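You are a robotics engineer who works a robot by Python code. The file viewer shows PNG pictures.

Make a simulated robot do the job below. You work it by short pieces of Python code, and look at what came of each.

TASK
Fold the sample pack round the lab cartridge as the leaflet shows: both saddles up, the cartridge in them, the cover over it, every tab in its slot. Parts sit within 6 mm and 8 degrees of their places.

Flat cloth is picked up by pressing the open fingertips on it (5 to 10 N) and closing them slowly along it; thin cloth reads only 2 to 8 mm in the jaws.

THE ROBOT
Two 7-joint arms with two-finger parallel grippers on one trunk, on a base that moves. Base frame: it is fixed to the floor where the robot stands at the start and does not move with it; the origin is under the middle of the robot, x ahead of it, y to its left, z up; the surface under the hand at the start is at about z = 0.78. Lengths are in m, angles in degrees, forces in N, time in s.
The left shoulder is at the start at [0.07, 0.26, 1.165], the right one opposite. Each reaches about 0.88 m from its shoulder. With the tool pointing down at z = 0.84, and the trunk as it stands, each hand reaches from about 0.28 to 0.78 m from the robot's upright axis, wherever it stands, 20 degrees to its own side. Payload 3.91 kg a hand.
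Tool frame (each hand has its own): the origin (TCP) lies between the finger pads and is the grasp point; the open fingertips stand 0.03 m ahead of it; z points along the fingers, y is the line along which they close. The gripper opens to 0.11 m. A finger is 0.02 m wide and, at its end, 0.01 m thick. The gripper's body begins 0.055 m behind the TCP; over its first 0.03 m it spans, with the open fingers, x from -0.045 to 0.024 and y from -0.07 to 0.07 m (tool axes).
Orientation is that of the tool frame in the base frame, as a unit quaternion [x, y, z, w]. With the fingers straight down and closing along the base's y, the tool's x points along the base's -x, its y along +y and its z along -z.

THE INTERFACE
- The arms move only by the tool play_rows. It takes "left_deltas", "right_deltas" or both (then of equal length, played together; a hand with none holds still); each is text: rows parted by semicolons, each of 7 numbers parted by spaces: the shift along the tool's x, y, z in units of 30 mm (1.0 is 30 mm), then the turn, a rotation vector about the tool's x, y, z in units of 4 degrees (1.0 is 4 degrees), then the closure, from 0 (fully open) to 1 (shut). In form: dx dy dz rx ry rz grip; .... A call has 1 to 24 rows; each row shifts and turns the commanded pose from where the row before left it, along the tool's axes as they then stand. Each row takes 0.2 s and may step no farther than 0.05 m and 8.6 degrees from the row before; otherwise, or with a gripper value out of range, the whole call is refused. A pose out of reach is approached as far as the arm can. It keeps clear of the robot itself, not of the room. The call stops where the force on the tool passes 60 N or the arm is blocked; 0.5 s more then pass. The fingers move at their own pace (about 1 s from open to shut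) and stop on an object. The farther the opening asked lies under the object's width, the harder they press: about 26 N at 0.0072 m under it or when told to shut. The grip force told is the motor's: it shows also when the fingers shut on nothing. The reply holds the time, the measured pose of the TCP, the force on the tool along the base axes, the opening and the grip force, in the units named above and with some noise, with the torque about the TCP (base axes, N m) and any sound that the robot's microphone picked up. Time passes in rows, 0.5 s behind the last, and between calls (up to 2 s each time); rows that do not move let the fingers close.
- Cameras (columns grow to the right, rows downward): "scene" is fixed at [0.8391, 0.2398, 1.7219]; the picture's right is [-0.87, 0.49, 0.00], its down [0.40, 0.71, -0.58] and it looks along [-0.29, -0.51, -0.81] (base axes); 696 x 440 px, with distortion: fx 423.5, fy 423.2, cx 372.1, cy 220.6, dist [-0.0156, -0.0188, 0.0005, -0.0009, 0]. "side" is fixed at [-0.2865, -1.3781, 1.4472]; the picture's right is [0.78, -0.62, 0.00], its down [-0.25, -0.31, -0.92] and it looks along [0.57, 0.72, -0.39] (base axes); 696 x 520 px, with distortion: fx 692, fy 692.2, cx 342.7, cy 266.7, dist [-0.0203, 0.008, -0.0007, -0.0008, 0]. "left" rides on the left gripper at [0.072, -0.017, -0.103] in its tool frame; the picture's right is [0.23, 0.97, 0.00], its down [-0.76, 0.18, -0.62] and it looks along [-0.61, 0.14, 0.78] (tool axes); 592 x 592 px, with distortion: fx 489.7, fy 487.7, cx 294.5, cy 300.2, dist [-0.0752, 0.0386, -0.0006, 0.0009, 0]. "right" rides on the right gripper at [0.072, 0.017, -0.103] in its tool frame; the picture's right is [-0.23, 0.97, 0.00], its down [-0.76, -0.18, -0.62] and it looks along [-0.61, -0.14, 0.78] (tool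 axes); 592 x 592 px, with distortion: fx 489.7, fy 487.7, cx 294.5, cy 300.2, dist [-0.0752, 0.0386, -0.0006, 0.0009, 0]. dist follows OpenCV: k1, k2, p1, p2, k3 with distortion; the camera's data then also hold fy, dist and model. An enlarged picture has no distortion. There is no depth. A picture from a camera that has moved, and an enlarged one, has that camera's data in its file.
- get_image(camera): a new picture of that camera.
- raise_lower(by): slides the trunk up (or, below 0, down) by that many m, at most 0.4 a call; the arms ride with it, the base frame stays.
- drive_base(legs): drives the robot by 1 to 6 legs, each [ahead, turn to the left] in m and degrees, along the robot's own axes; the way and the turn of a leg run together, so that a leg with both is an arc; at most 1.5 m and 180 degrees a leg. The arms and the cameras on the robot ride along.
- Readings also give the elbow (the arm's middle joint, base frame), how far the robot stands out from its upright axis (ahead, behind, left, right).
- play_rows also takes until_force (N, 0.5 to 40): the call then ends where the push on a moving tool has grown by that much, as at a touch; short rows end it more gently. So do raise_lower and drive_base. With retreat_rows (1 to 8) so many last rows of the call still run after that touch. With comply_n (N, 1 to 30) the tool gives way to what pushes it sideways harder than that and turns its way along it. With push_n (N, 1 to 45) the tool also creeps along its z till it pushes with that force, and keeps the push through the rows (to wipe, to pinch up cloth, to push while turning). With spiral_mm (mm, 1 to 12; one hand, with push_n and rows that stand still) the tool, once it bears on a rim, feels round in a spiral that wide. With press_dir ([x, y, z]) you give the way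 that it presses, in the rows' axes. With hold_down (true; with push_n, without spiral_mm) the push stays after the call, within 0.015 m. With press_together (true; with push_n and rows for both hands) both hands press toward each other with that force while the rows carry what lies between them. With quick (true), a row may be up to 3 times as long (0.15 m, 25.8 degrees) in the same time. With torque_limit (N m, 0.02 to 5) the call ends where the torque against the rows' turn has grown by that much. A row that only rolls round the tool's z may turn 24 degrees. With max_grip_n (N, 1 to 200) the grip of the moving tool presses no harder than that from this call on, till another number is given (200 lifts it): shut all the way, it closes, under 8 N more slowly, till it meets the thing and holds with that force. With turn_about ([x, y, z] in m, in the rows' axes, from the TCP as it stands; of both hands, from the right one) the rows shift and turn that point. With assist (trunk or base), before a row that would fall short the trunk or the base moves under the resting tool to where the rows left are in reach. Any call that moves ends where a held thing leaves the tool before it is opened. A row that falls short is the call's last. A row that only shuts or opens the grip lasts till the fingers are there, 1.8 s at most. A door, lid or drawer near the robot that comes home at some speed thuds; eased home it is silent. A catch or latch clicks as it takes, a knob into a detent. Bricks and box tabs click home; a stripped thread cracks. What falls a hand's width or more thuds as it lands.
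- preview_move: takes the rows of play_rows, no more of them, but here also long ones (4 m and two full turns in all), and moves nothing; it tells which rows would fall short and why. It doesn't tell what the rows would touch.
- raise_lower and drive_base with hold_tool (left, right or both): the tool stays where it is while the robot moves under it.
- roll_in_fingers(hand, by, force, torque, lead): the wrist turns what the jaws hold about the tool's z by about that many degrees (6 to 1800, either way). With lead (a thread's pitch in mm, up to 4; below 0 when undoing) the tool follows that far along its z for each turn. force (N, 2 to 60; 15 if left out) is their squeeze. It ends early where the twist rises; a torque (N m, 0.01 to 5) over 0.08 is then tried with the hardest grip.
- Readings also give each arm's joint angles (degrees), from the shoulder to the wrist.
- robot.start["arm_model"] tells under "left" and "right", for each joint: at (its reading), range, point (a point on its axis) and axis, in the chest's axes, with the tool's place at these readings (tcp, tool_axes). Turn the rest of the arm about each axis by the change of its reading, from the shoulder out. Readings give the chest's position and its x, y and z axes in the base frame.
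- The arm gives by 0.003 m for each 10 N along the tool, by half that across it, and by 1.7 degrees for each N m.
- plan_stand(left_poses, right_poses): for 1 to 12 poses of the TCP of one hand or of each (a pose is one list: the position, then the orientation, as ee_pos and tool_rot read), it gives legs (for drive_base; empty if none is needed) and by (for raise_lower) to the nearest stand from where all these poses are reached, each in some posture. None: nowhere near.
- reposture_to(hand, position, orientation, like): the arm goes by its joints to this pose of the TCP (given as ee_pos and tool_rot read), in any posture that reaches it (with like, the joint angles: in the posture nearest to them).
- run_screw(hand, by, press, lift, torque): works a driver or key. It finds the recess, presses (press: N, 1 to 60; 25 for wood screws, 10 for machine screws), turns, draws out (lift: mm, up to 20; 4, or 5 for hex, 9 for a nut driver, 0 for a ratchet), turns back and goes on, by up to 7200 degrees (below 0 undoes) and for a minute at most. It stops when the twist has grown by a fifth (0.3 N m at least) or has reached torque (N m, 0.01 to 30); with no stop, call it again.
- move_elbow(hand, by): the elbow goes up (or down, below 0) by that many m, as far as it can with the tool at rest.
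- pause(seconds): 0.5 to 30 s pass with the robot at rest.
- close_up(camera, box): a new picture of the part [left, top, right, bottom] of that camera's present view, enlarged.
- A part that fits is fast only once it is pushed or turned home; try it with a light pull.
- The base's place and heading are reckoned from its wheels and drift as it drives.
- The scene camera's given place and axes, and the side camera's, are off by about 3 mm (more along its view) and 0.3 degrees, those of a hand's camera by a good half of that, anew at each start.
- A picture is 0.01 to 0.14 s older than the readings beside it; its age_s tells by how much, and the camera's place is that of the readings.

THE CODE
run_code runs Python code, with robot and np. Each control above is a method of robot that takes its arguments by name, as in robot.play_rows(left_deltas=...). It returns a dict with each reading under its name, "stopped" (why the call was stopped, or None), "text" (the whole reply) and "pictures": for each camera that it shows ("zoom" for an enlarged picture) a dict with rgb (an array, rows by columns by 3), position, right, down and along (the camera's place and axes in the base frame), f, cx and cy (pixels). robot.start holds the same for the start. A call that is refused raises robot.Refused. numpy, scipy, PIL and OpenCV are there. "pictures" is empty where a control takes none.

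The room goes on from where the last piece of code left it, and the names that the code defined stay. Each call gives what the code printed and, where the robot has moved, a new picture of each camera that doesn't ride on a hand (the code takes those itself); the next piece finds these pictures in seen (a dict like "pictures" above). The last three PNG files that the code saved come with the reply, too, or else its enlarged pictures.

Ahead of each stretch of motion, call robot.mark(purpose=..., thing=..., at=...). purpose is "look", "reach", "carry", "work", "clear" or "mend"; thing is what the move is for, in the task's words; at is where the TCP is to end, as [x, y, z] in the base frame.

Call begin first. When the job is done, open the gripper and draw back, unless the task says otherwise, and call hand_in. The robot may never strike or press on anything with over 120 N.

Request:
begin()

```text
The code runs in /workdir/runs/start0.
t: 0.0
left_ee_pos: [0.6052, 0.1318, 1.1026]
left_tool_rot: [0.0, 1.0, 0.0, 0.0]
left_ft_force: [0.0, 0.2, -1.0]
left_ft_torque: [0.0, 0.0, 0.01]
left_width: 0.1098
left_gripper_force: 0.1
left_joint angles: [122.1, 5.5, -116.6, 65.6, -83.6, 38.3, 144.6]
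left_elbow: [0.4, 0.2673, 1.3532]
right_ee_pos: [0.4871, -0.3101, 1.0984]
right_tool_rot: [0.0, 1.0, 0.0, 0.001]
right_ft_force: [-0.8, -0.2, -1.2]
right_ft_torque: [0.0, 0.02, -0.01]
right_width: 0.1098
right_gripper_force: 0.1
right_joint angles: [131.8, 39.2, -115.4, 107.3, -83.6, 30.8, 152.6]
right_elbow: [0.31, -0.4801, 1.3613]
trunk travel left (down, up): [-0.675, 0.265]
robot x, y, heading: [-0.0026, 0.0007, -0.1]
stands out: [0.658, 0.284, 0.35, 0.556]
chest position: [-0.0001, -0.0008, 1.1641]
chest axes: [[1.0, 0.0, -0.0002], [0.0, 1.0, 0.0001], [0.0002, -0.0001, 1.0]]
at 0 s; pictures: scene, side
```

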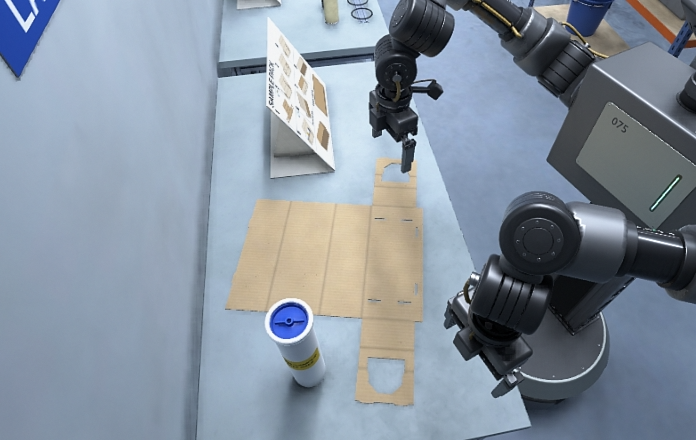

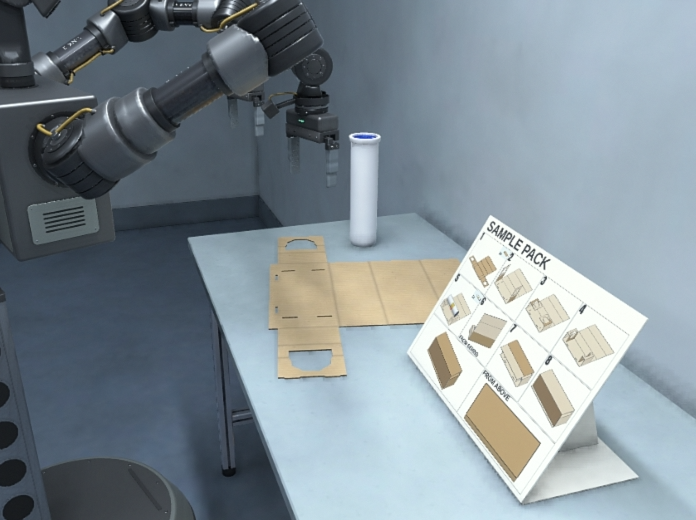

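```python
from PIL import Image
import cv2
def sv(p,name):
    Image.fromarray(p['rgb']).save(name)
r=robot.close_up(camera='side',box=[400,205,660,510]); sv(r['pictures']['zoom'],'a.png')
print(r['text'])
print(r['pictures']['zoom']['rgb'].shape, r['pictures']['zoom'].keys())
r=robot.get_image(camera='right'); sv(r['pictures']['right'],'b.png')
r=robot.get_image(camera='left'); sv(r['pictures']['left'],'c.png')
print(robot.start.keys())
```

```text
1.68 times; it has an f, cx and cy of its own
(517, 696, 3) dict_keys(['position', 'right', 'down', 'along', 'f', 'cx', 'cy', 'age_s', 'rgb'])
dict_keys(['stopped', 'text', 't', 'left_ee_pos', 'left_tool_rot', 'left_ft_force', 'left_ft_torque', 'left_width', 'left_gripper_force', 'left_joint angles', 'left_elbow', 'right_ee_pos', 'right_tool_rot', 'right_ft_force', 'right_ft_torque', 'right_width', 'right_gripper_force', 'right_joint angles', 'right_elbow', 'trunk travel left (down, up)', 'robot x, y, heading', 'stands out', 'chest position', 'chest axes', 'pictures', 'arm_model'])
at 0 s; pictures: a.png, b.png, c.png
```

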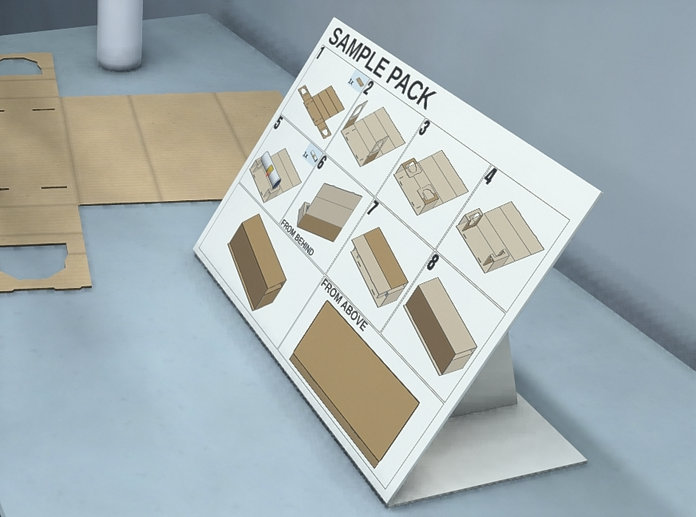

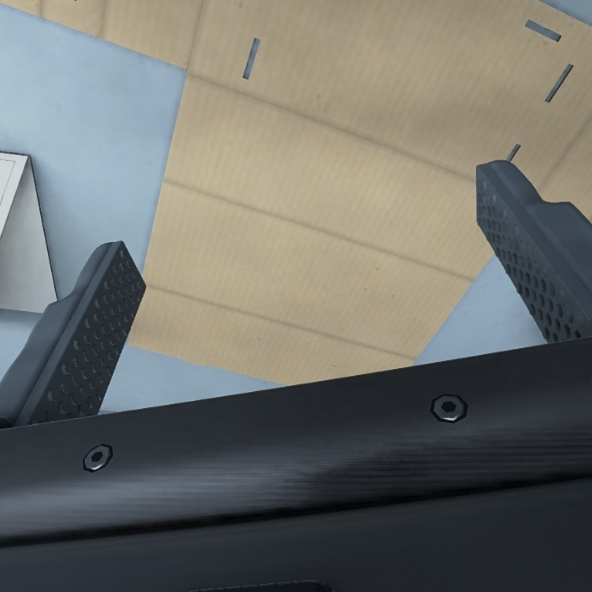

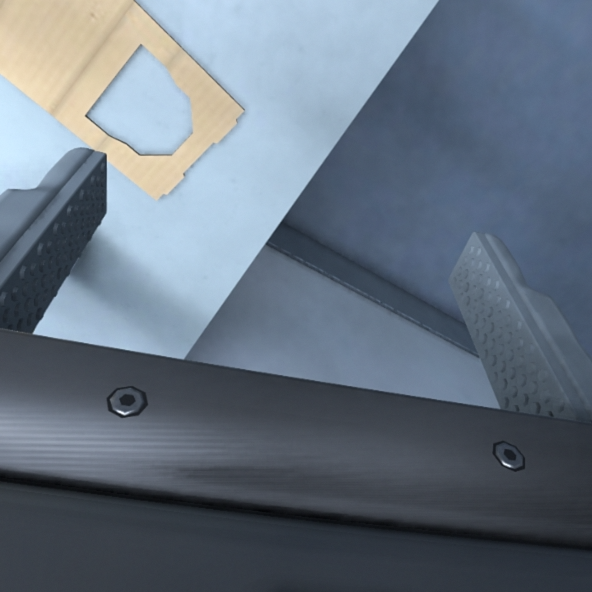

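```python
r=robot.close_up(camera='side',box=[455,235,555,325]); sv(r['pictures']['zoom'],'a.png');print(r['text'])
r=robot.close_up(camera='side',box=[515,280,625,375]); sv(r['pictures']['zoom'],'b.png')
r=robot.close_up(camera='side',box=[425,280,535,370]); sv(r['pictures']['zoom'],'c.png')
```

```text
5.74 times; it has an f, cx and cy of its own
at 0 s; pictures: a.png, b.png, c.png
```

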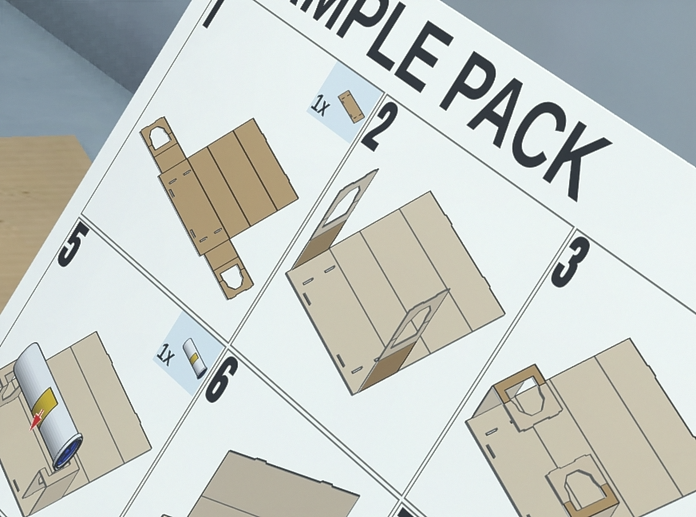

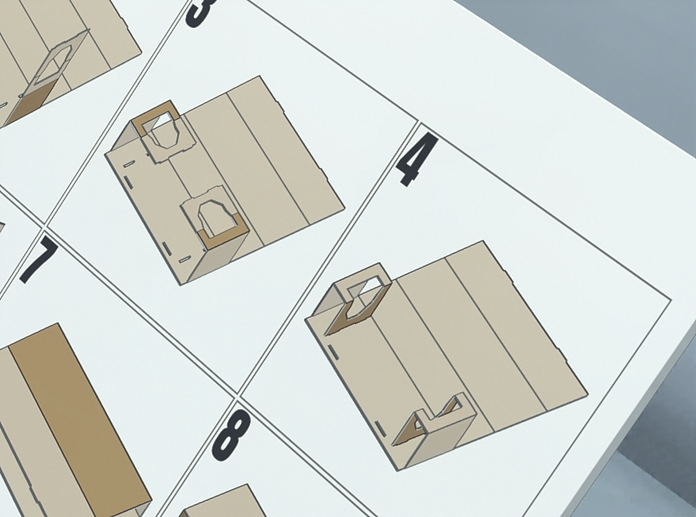

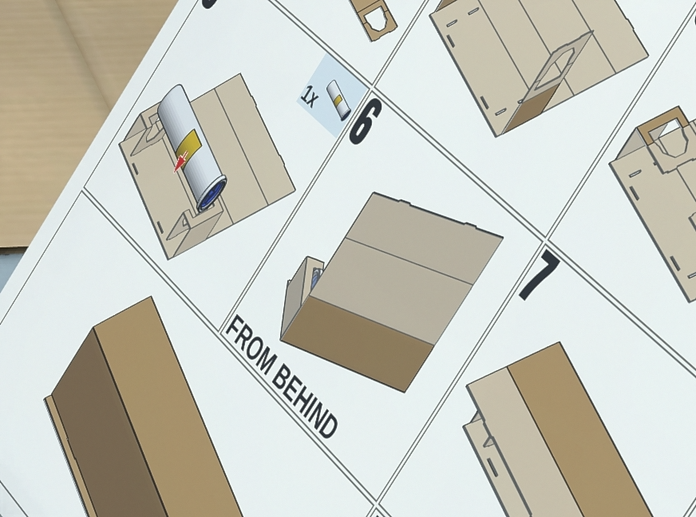

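```python
def cam(p):
    R=np.array([p['right'],p['down'],p['along']],float)
    return np.array(p['position'],float),R
def proj(p,P):
    C,R=cam(p); P=np.atleast_2d(np.array(P,float))
    q=(P-C)@R.T
    x=q[:,0]/q[:,2]; y=q[:,1]/q[:,2]
    d=p.get('dist',None)
    if d is not None:
        r2=x*x+y*y
        k=1+d[0]*r2+d[1]*r2*r2+d[4]*r2**3
        xd=x*k+2*d[2]*x*y+d[3]*(r2+2*x*x); yd=y*k+d[2]*(r2+2*y*y)+2*d[3]*x*y
        x,y=xd,yd
    fy=p.get('fy',p['f'])
    return np.stack([p['f']*x+p['cx'],fy*y+p['cy']],1)
def ray(p,u,v):
    C,R=cam(p); fy=p.get('fy',p['f'])
    d=p.get('dist',None)
    if d is not None:
        K=np.array([[p['f'],0,p['cx']],[0,fy,p['cy']],[0,0,1]])
        x,y=cv2.undistortPoints(np.array([[[u,v]]],float),K,np.array(d,float))[0,0]
    else:
        x=(u-p['cx'])/p['f']; y=(v-p['cy'])/fy
    w=np.array([x,y,1])@R
    return C,w/np.linalg.norm(w)
def onz(p,u,v,z):
    C,w=ray(p,u,v); return C+w*(z-C[2])/w[2]
def tri(obs):
    A=np.zeros((3,3));b=np.zeros(3)
    for p,u,v in obs:
        C,w=ray(p,u,v); M=np.eye(3)-np.outer(w,w); A+=M;b+=M@C
    X=np.linalg.solve(A,b)
    return X,[np.round(proj(p,X)[0]-[u,v],1) for p,u,v in obs]
def warp(p,O,U,V,w,h):
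    uu,vv=np.meshgrid(np.arange(w),np.arange(h))
    P=np.array(O)[None]+uu.reshape(-1,1)*np.array(U)[None]+vv.reshape(-1,1)*np.array(V)[None]
    q=proj(p,P).astype(np.float32)
    im=cv2.remap(p['rgb'],q[:,0].reshape(h,w),q[:,1].reshape(h,w),cv2.INTER_CUBIC)
    H,W=p['rgb'].shape[:2]
    m=((q[:,0]>1)&(q[:,0]<W-2)&(q[:,1]>1)&(q[:,1]<H-2)).reshape(h,w)
    return im,m
S=robot.start['pictures']
for k in S: print({a:b for a,b in S[k].items() if a!='rgb'})
side0=S['side'];scene0=S['scene']
TL,_=tri([(side0,490,215),(scene0,268,18)]);print(TL,_)
for n,a,b in [('TR',(648,317),(267,104)),('BR',(522,503),(335,171)),('BL',(407,355),(326,86))]:
    print(n,tri([(side0,*a),(scene0,*b)]))
```

```text
{'position': array([0.8391, 0.2398, 1.7219]), 'right': array([-0.8705,  0.4922,  0.    ]), 'down': array([ 0.3995,  0.7065, -0.5842]), 'along': array([-0.2875, -0.5085, -0.8116]), 'f': 423.5, 'cx': 372.1, 'cy': 220.6, 'fy': 423.2, 'dist': array([-0.0156, -0.0188,  0.0005, -0.0009,  0.    ]), 'model': 'radial', 'age_s': 0.089}
{'position': array([ 0.4139, -0.2917,  1.2042]), 'right': array([2.270e-01, 9.739e-01, 5.000e-04]), 'down': array([ 0.7621, -0.178 ,  0.6225]), 'along': array([ 0.6063, -0.141 , -0.7826]), 'f': 489.7, 'cx': 294.5, 'cy': 300.2, 'fy': 487.7, 'dist': array([-0.0752,  0.0386, -0.0006,  0.0009,  0.    ]), 'model': 'radial', 'age_s': 0.1}
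{'position': array([0.5324, 0.1136, 1.2046]), 'right': array([-2.274e-01,  9.737e-01, -4.000e-04]), 'down': array([0.7611, 0.1781, 0.6236]), 'along': array([ 0.6074,  0.1415, -0.7817]), 'f': 489.7, 'cx': 294.5, 'cy': 300.2, 'fy': 487.7, 'dist': array([-0.0752,  0.0386, -0.0006,  0.0009,  0.    ]), 'model': 'radial', 'age_s': 0.087}
{'position': array([-0.2865, -1.3781,  1.4472]), 'right': array([ 0.781 , -0.6245,  0.    ]), 'down': array([-0.2459, -0.3075, -0.9192]), 'along': array([ 0.5741,  0.7179, -0.3937]), 'f': 692.0, 'cx': 342.7, 'cy': 266.7, 'fy': 692.2, 'dist': array([-0.0203,  0.008 , -0.0007, -0.0008,  0.    ]), 'model': 'radial', 'age_s': 0.089}
[ 0.53026874 -0.76783472  1.13464961] [array([ 24.9, -16.2]), array([15.2, 10.4])]
TR (array([ 0.64181274, -0.88661109,  0.91021177]), [array([-42.7,  21.4]), array([-20.4, -14.5])])
BR (array([ 0.48720399, -0.79705412,  0.58214379]), [array([-41. ,   8.1]), array([-18.5,  -6.8])])
BL (array([ 0.40019613, -0.7397808 ,  0.91482187]), [array([25.3, -7.4]), array([13. ,  3.9])])
at 0 s; pictures: none, as the robot has not moved
```

```python
L={}
for n,a,b in [('TL',(490,215),(267,104)),('TR',(648,317),(268,18)),('BR',(522,503),(326,86)),('BL',(407,355),(335,171))]:
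    L[n],e=tri([(side0,*a),(scene0,*b)]);print(n,L[n],e)
def mosaic(camera,O,U,V,w,h,tile=100,base=None):
    base=base or robot.get_image(camera=camera)['pictures'][camera]
    q=proj(base,[O,np.array(O)+np.array(U)*w,np.array(O)+np.array(V)*h,np.array(O)+np.array(U)*w+np.array(V)*h])
    H,W=base['rgb'].shape[:2]
    x0,y0=np.maximum(q.min(0)-3,0);x1,y1=np.minimum(q.max(0)+3,[W,H])
    out=np.zeros((h,w,3),np.uint8)
    tw=tile;th=int(tile*H/W)
    for x in np.arange(x0,x1,tw-6):
        for y in np.arange(y0,y1,th-6):
            xx=int(min(x,W-tw));yy=int(min(y,H-th))
            z=robot.close_up(camera=camera,box=[xx,yy,xx+tw,yy+th])['pictures']['zoom']
            im,m=warp(z,O,U,V,w,h); out[m]=im[m]
    return out
U=(L['TR']-L['TL']+L['BR']-L['BL'])/2;V=(L['BL']-L['TL']+L['BR']-L['TR'])/2
print(np.linalg.norm(U),np.linalg.norm(V))
w=1600;h=int(w*np.linalg.norm(V)/np.linalg.norm(U))
leaf=mosaic('side',L['TL'],U/w,V/h,w,h,tile=116)
Image.fromarray(leaf).save('a.png')
```

```text
TL [ 0.65114267 -0.62463291  1.04375708] [array([-1.2,  0.6]), array([-0.9, -0.5])]
TR [ 0.50020676 -1.01059577  1.04214983] [array([-2.4,  1.5]), array([-1. , -0.8])]
BR [ 0.36007264 -0.9524963   0.77954035] [array([-4. ,  1.2]), array([-1.5, -0.6])]
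BL [ 0.51397055 -0.56684246  0.77980701] [array([-1.5,  0.3]), array([-1. , -0.2])]
0.4148251173658074 0.3031477294644137
at 0 s; pictures: a.png
```

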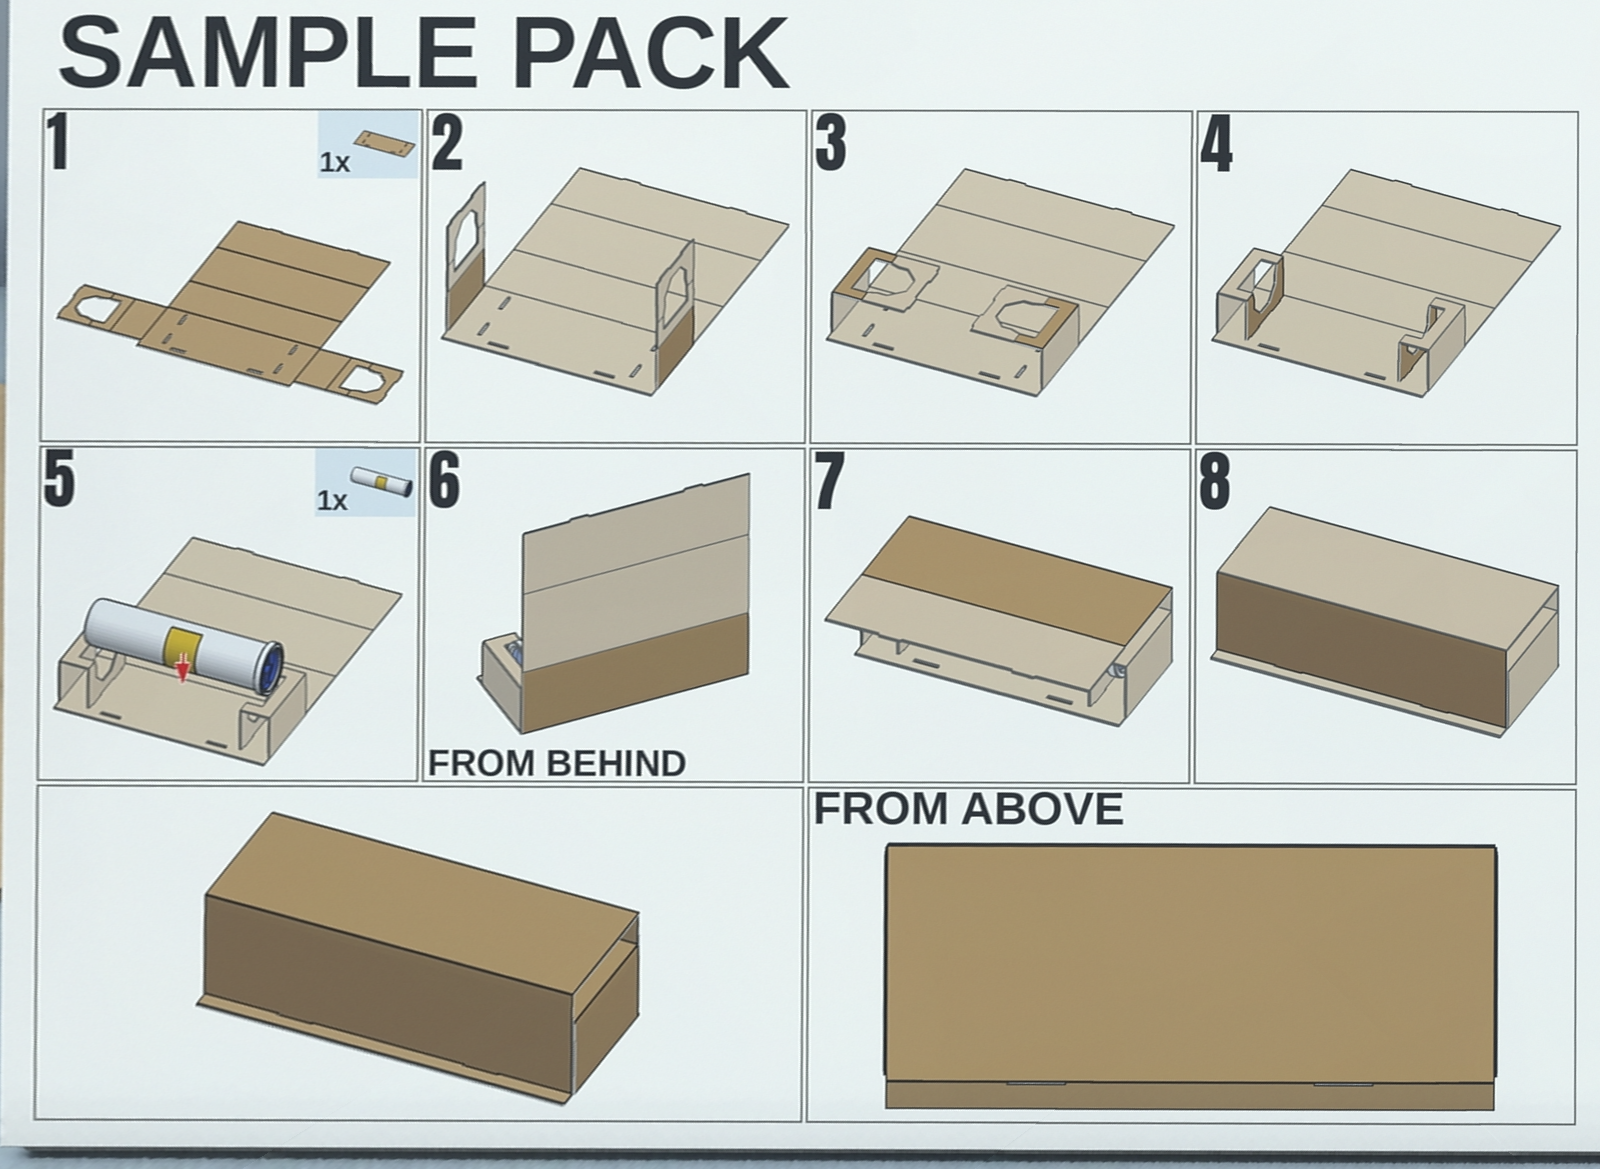

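```python
from PIL import ImageDraw
def topview(camera,x0,x1,y0,y1,z,res=0.0006,tile=116,grid=0.05,pic=None):
    # up in picture = +x, left = +y
    w=int((y1-y0)/res);h=int((x1-x0)/res)
    O=[x1,y1,z];U=[0,-res,0];V=[-res,0,0]
    if pic is None: im=mosaic(camera,O,U,V,w,h,tile=tile)
    else:
        im,m=warp(pic,O,U,V,w,h); im[~m]=0
    I=Image.fromarray(im);d=ImageDraw.Draw(I)
    if grid:
        for x in np.arange(np.ceil(x0/grid)*grid,x1,grid):
            v=(x1-x)/res; d.line([0,v,12,v],fill=(255,0,0)); d.text((14,v-5),'%.2f'%x,fill=(255,0,0))
            for y in np.arange(np.ceil(y0/grid)*grid,y1,grid):
                u=(y1-y)/res; d.line([u-3,v,u+3,v],fill=(255,0,0));d.line([u,v-3,u,v+3],fill=(255,0,0))
        for y in np.arange(np.ceil(y0/grid)*grid,y1,grid):
            u=(y1-y)/res; d.text((u-10,2),'%.2f'%y,fill=(255,0,0))
    return I
topview('scene',0.25,0.95,-0.65,0.25,0.783).save('a.png')
topview('side',0.25,0.95,-0.65,0.25,0.783).save('b.png')
```

```text
at 0 s; pictures: a.png, b.png
```

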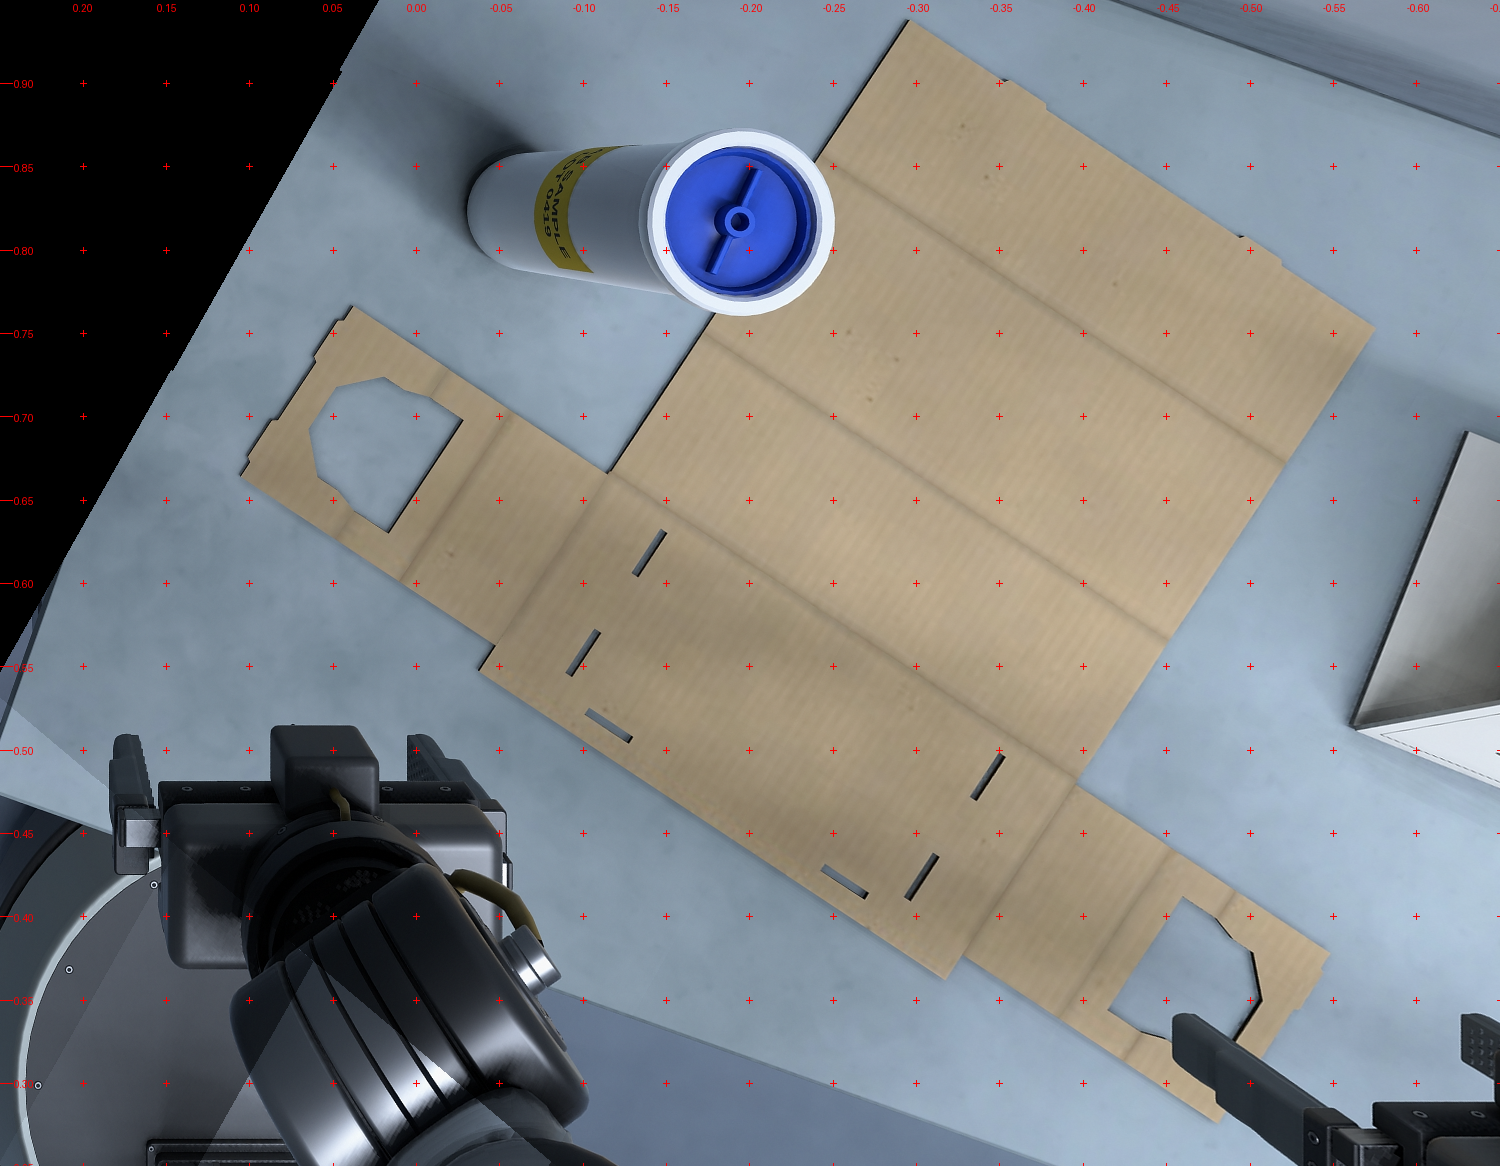

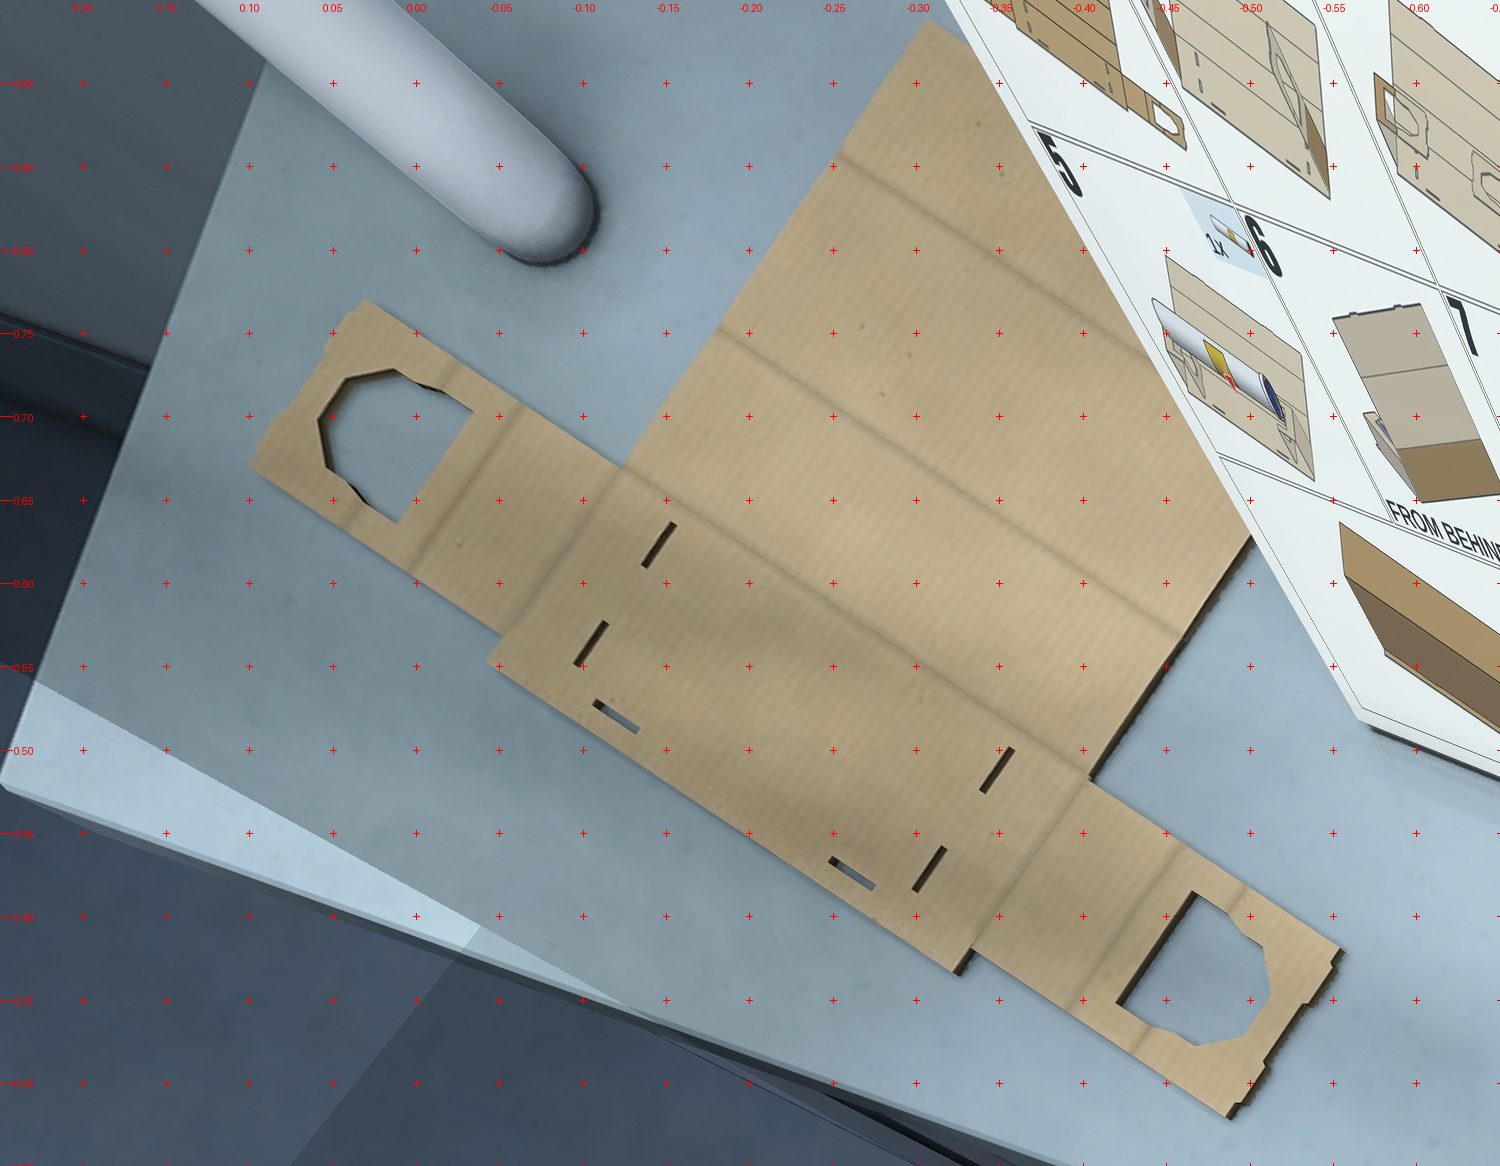

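```python
class Fr:
    def __init__(s,o,ang):
        s.o=np.array([o[0],o[1],0.]);a=np.radians(ang);s.ang=ang
        s.v=np.array([np.cos(a),np.sin(a),0]);s.u=np.array([np.sin(a),-np.cos(a),0]);s.z=np.array([0,0,1.])
        s.R=np.stack([s.u,s.v,s.z],1)
    def w(s,p): return s.o+np.array(p,float)@s.R.T
    def l(s,P): return (np.array(P,float)-s.o)@s.R
F=Fr([0.456,-0.179],-33.4)
def packview(camera,u0,u1,v0,v1,z,res=0.0005,tile=116,grid=0.02,pic=None,Fx=None):
    Fx=Fx or F
    w=int((u1-u0)/res);h=int((v1-v0)/res)
    O=Fx.w([u0,v1,z]);U=Fx.u*res;V=-Fx.v*res
    if pic is None: im=mosaic(camera,O,U,V,w,h,tile=tile)
    else:
        im,m=warp(pic,O,U,V,w,h); im[~m]=0
    I=Image.fromarray(im);d=ImageDraw.Draw(I)
    if grid:
        for y in np.arange(np.ceil(v0/grid)*grid,v1,grid):
            v=(v1-y)/res; d.text((2,v-5),'%d'%round(y*1000),fill=(255,0,0))
            for x in np.arange(np.ceil(u0/grid)*grid,u1,grid):
                u=(x-u0)/res; d.line([u-2,v,u+2,v],fill=(255,0,0));d.line([u,v-2,u,v+2],fill=(255,0,0))
        for x in np.arange(np.ceil(u0/grid)*grid,u1,grid):
            u=(x-u0)/res; d.text((u-10,2),'%d'%round(x*1000),fill=(255,0,0))
    return I
packview('scene',-0.42,0.42,-0.04,0.52,0.783).save('a.png')
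packview('right',-0.42,0.42,-0.04,0.52,0.783,tile=200).save('b.png')
packview('left',-0.42,-0.1,-0.04,0.2,0.783,res=0.00025,tile=150,grid=0.01).save('c.png')
```

```text
at 0 s; pictures: a.png, b.png, c.png
```

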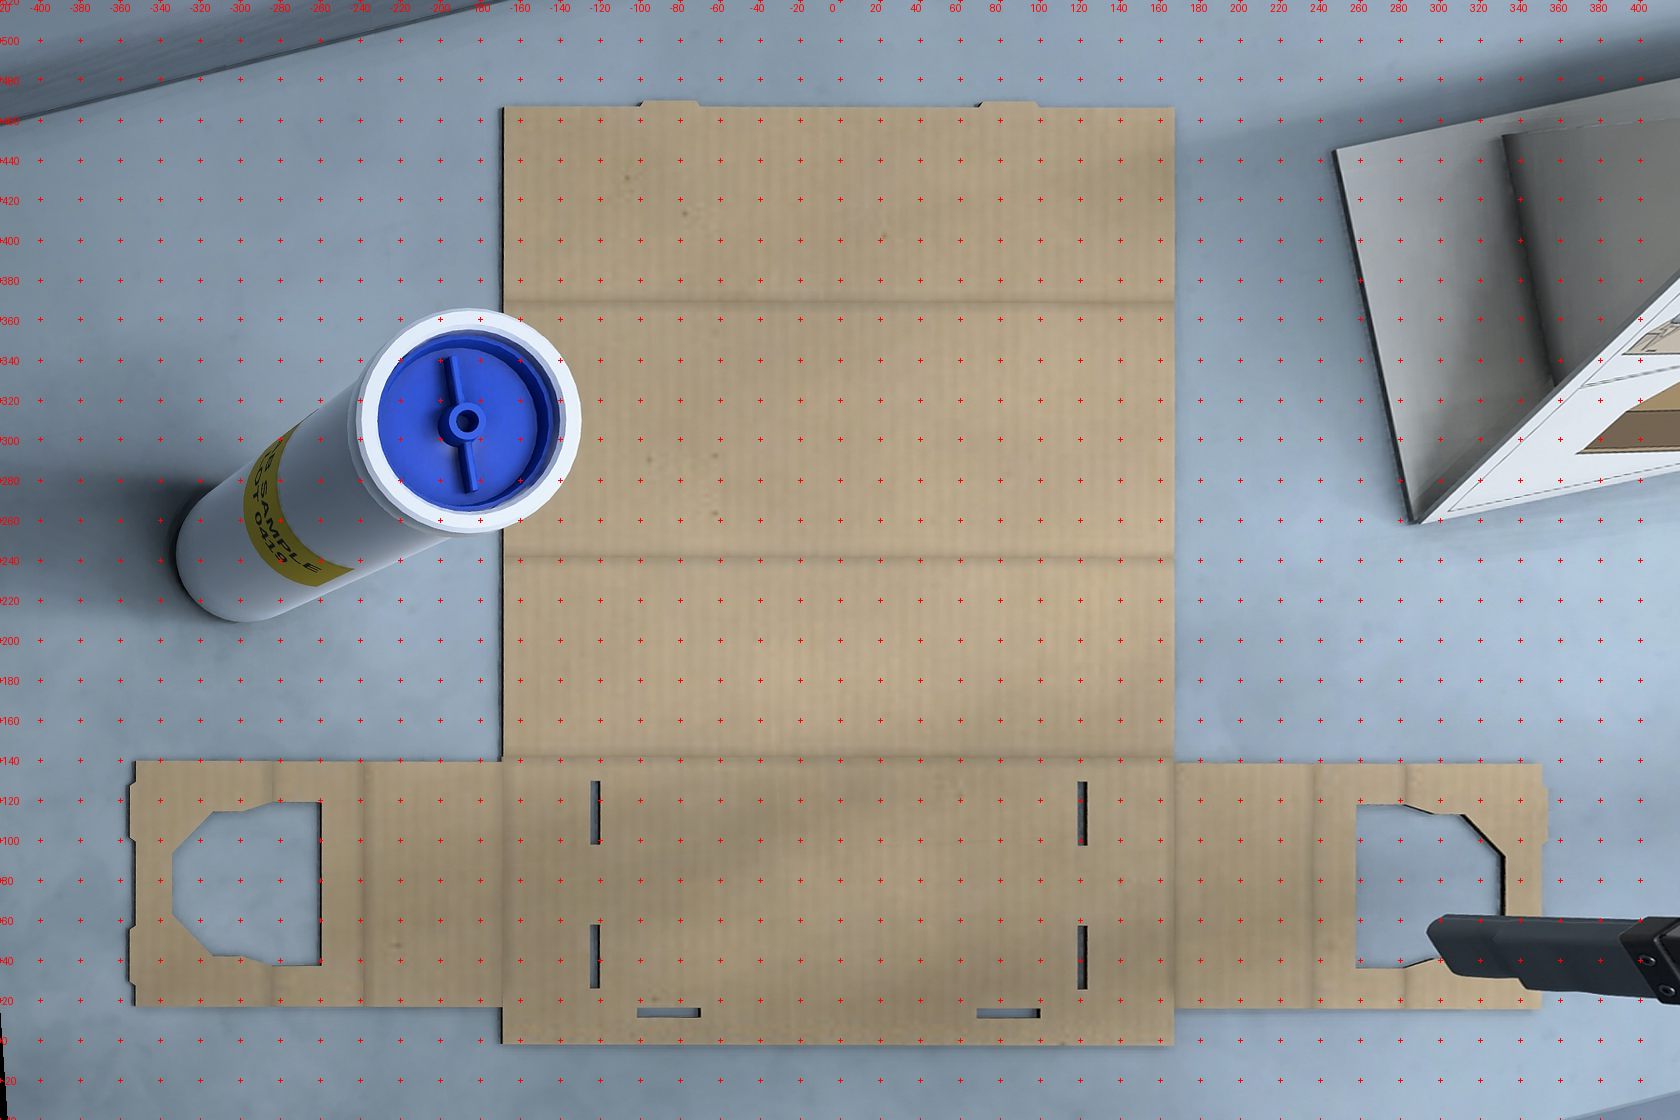

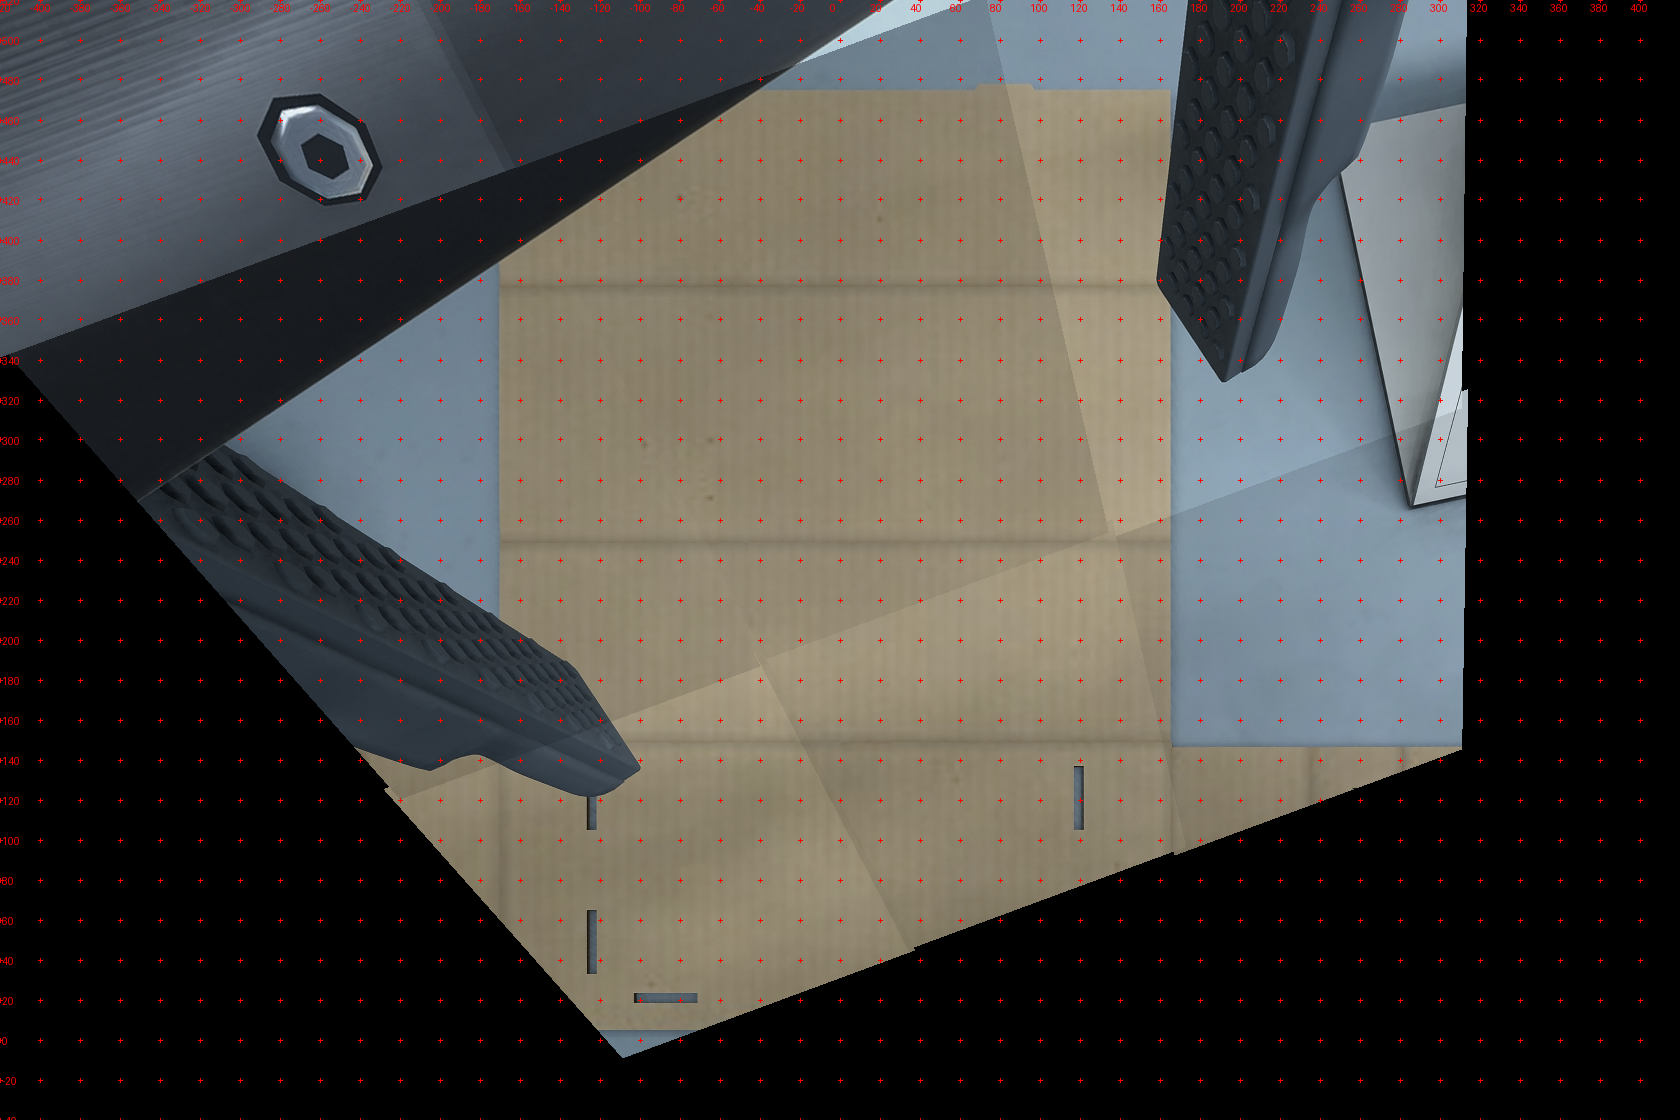

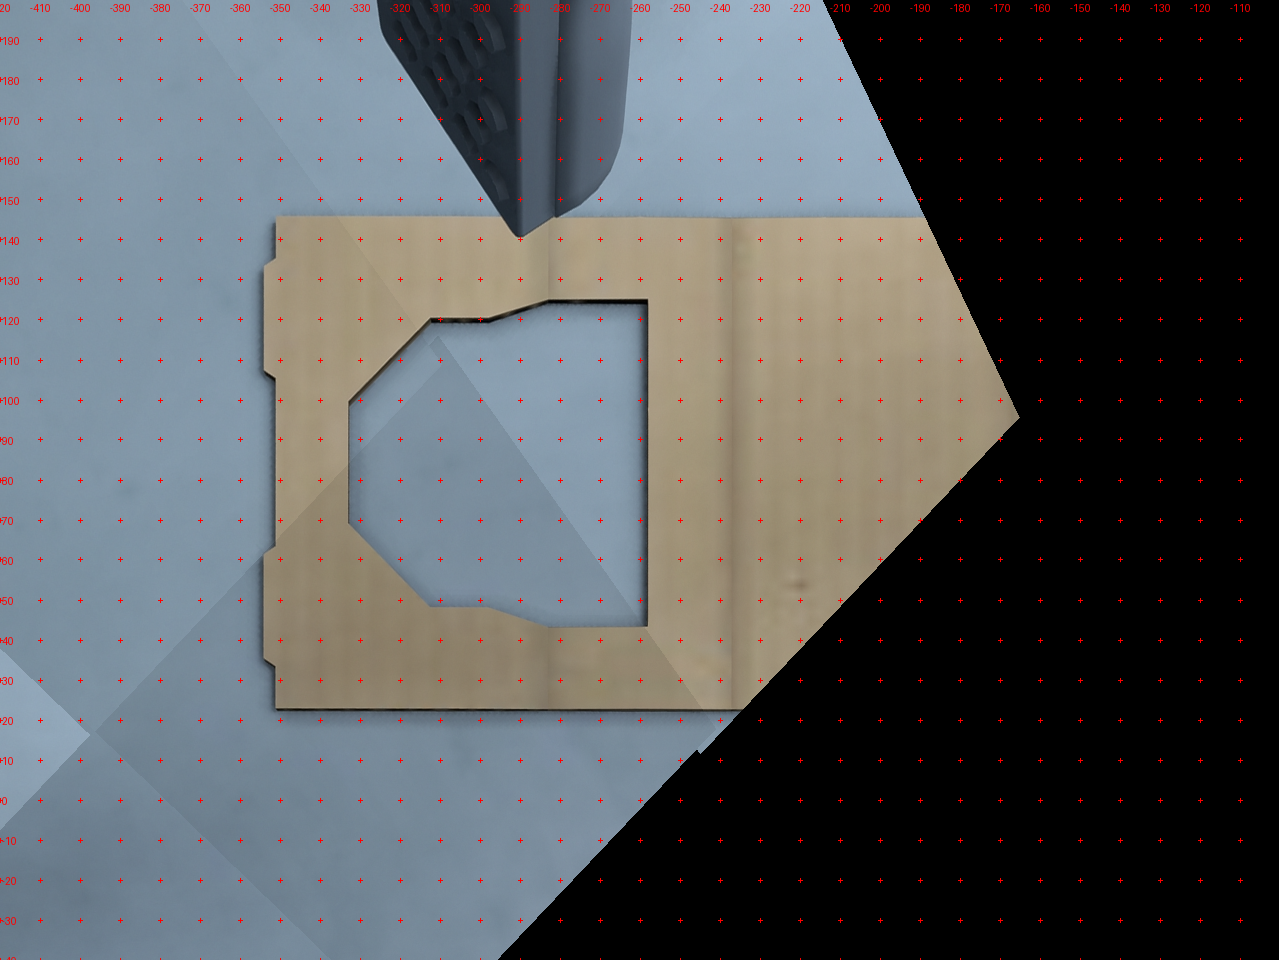

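```python
import time,json
print(robot.start['arm_model'])
r=robot.close_up(camera='side',box=[260,70,376,200]); sv(r['pictures']['zoom'],'a.png')
r=robot.close_up(camera='side',box=[255,305,371,392]); sv(r['pictures']['zoom'],'b.png')
r=robot.close_up(camera='scene',box=[430,280,560,410]); sv(r['pictures']['zoom'],'c.png')
```

```text
{'left': {'at': [122.06, 5.5, -116.64, 65.64, -83.65, 38.26, 144.65], 'range': [[-66.0, 170.0], [-23.0, 147.0], [-147.0, 147.0], [2.0, 144.0], [-84.0, 84.0], [-115.0, 115.0], [-172.0, 172.0]], 'point': [[0.0698, 0.1879, 0.0001], [0.0698, 0.2603, 0.0001], [0.1655, 0.2712, 0.06], [0.3986, 0.269, 0.1897], [0.5649, 0.1042, 0.1888], [0.6041, 0.1319, 0.1279], [0.6041, 0.1319, 0.0729]], 'axis': [[0.0, -1.0, 0.0001], [-0.5309, 0.0001, 0.8474], [-0.8435, -0.0959, -0.5285], [0.4381, 0.4462, -0.7803], [-0.6403, -0.4544, -0.6193], [-0.5786, 0.8156, -0.0003], [-0.0002, 0.0002, 1.0]], 'slides': [False, False, False, False, False, False, False], 'tcp': [0.6041, 0.1319, -0.0621], 'tool_axes': [[-1.0, 0.0, -0.0002], [0.0, 1.0, -0.0002], [0.0002, -0.0002, -1.0]]}, 'right': {'at': [131.83, 39.24, -115.39, 107.32, -83.65, 30.76, 152.59], 'range': [[-66.0, 170.0], [-23.0, 147.0], [-147.0, 147.0], [2.0, 144.0], [-84.0, 84.0], [-115.0, 115.0], [-172.0, 172.0]], 'point': [[0.0698, -0.1877, 0.0001], [0.0698, -0.26, 0.0001], [0.1353, -0.3318, 0.0588], [0.3102, -0.4776, 0.1976], [0.4517, -0.2912, 0.1914], [0.4869, -0.3094, 0.1248], [0.4869, -0.3094, 0.0698]], 'axis': [[0.0, -1.0, 0.0001], [0.6671, -0.0001, -0.745], [0.577, -0.6325, 0.5167], [-0.4006, 0.3322, 0.8539], [0.7628, -0.3955, 0.5117], [0.4602, 0.8878, 0.0001], [0.0002, 0.0, -1.0]], 'slides': [False, False, False, False, False, False, False], 'tcp': [0.4869, -0.3094, -0.0652], 'tool_axes': [[-1.0, -0.0001,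 -0.0002], [-0.0001, 1.0, 0.0], [0.0002, 0.0, -1.0]]}}
at 0 s; pictures: a.png, b.png, c.png
```

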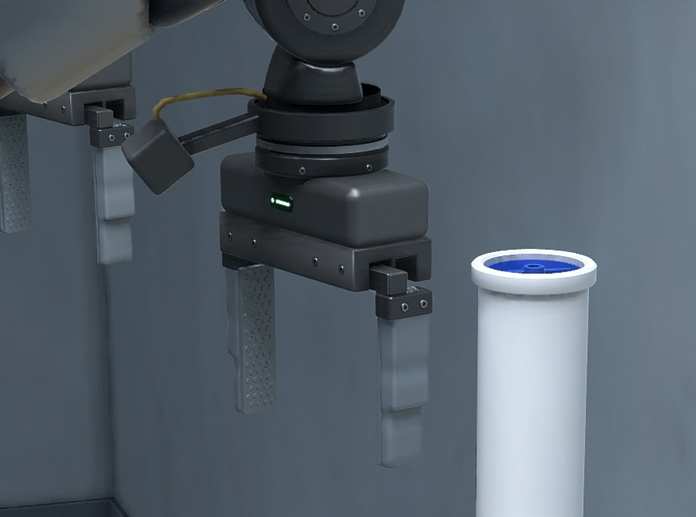

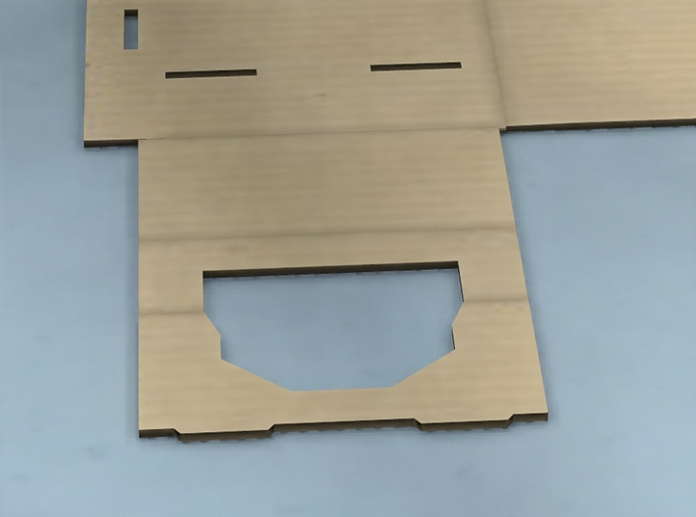

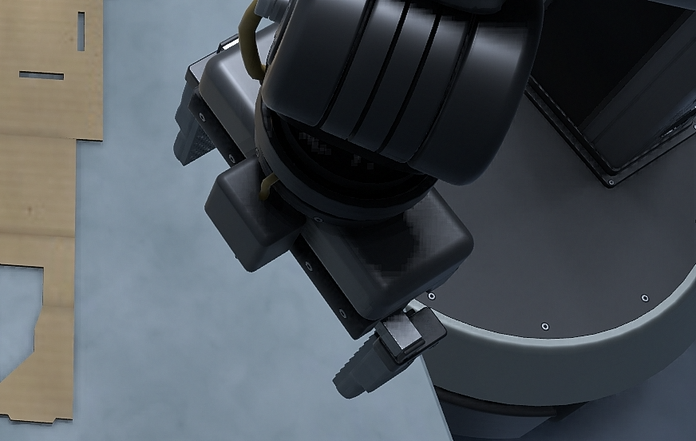

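```python
Image.fromarray(leaf[450:780,30:430]).resize((1200,990),Image.LANCZOS).save('a.png')
z1=robot.close_up(camera='left',box=[0,130,200,340])['pictures']['zoom']
z2=robot.close_up(camera='left',box=[410,220,592,420])['pictures']['zoom']
z3=robot.close_up(camera='scene',box=[385,125,435,180])['pictures']['zoom']
z4=robot.close_up(camera='side',box=[310,125,360,195])['pictures']['zoom']
def cat(ims,name,cols=2):
    ims=[np.array(i) if not isinstance(i,dict) else i['rgb'] for i in ims]
    h=max(i.shape[0] for i in ims);w=max(i.shape[1] for i in ims)
    rows=(len(ims)+cols-1)//cols
    o=np.zeros((h*rows,w*cols,3),np.uint8)
    for k,i in enumerate(ims): o[(k//cols)*h:(k//cols)*h+i.shape[0],(k%cols)*w:(k%cols)*w+i.shape[1]]=i
    Image.fromarray(o).save(name)
cat([z1,z2,z3,z4],'b.png')
zc1=robot.close_up(camera='side',box=[300,125,430,255])['pictures']['zoom']
zc2=robot.close_up(camera='scene',box=[240,290,350,395])['pictures']['zoom']
cat([zc1,zc2],'c.png')
```

```text
at 0 s; pictures: a.png, b.png, c.png
```

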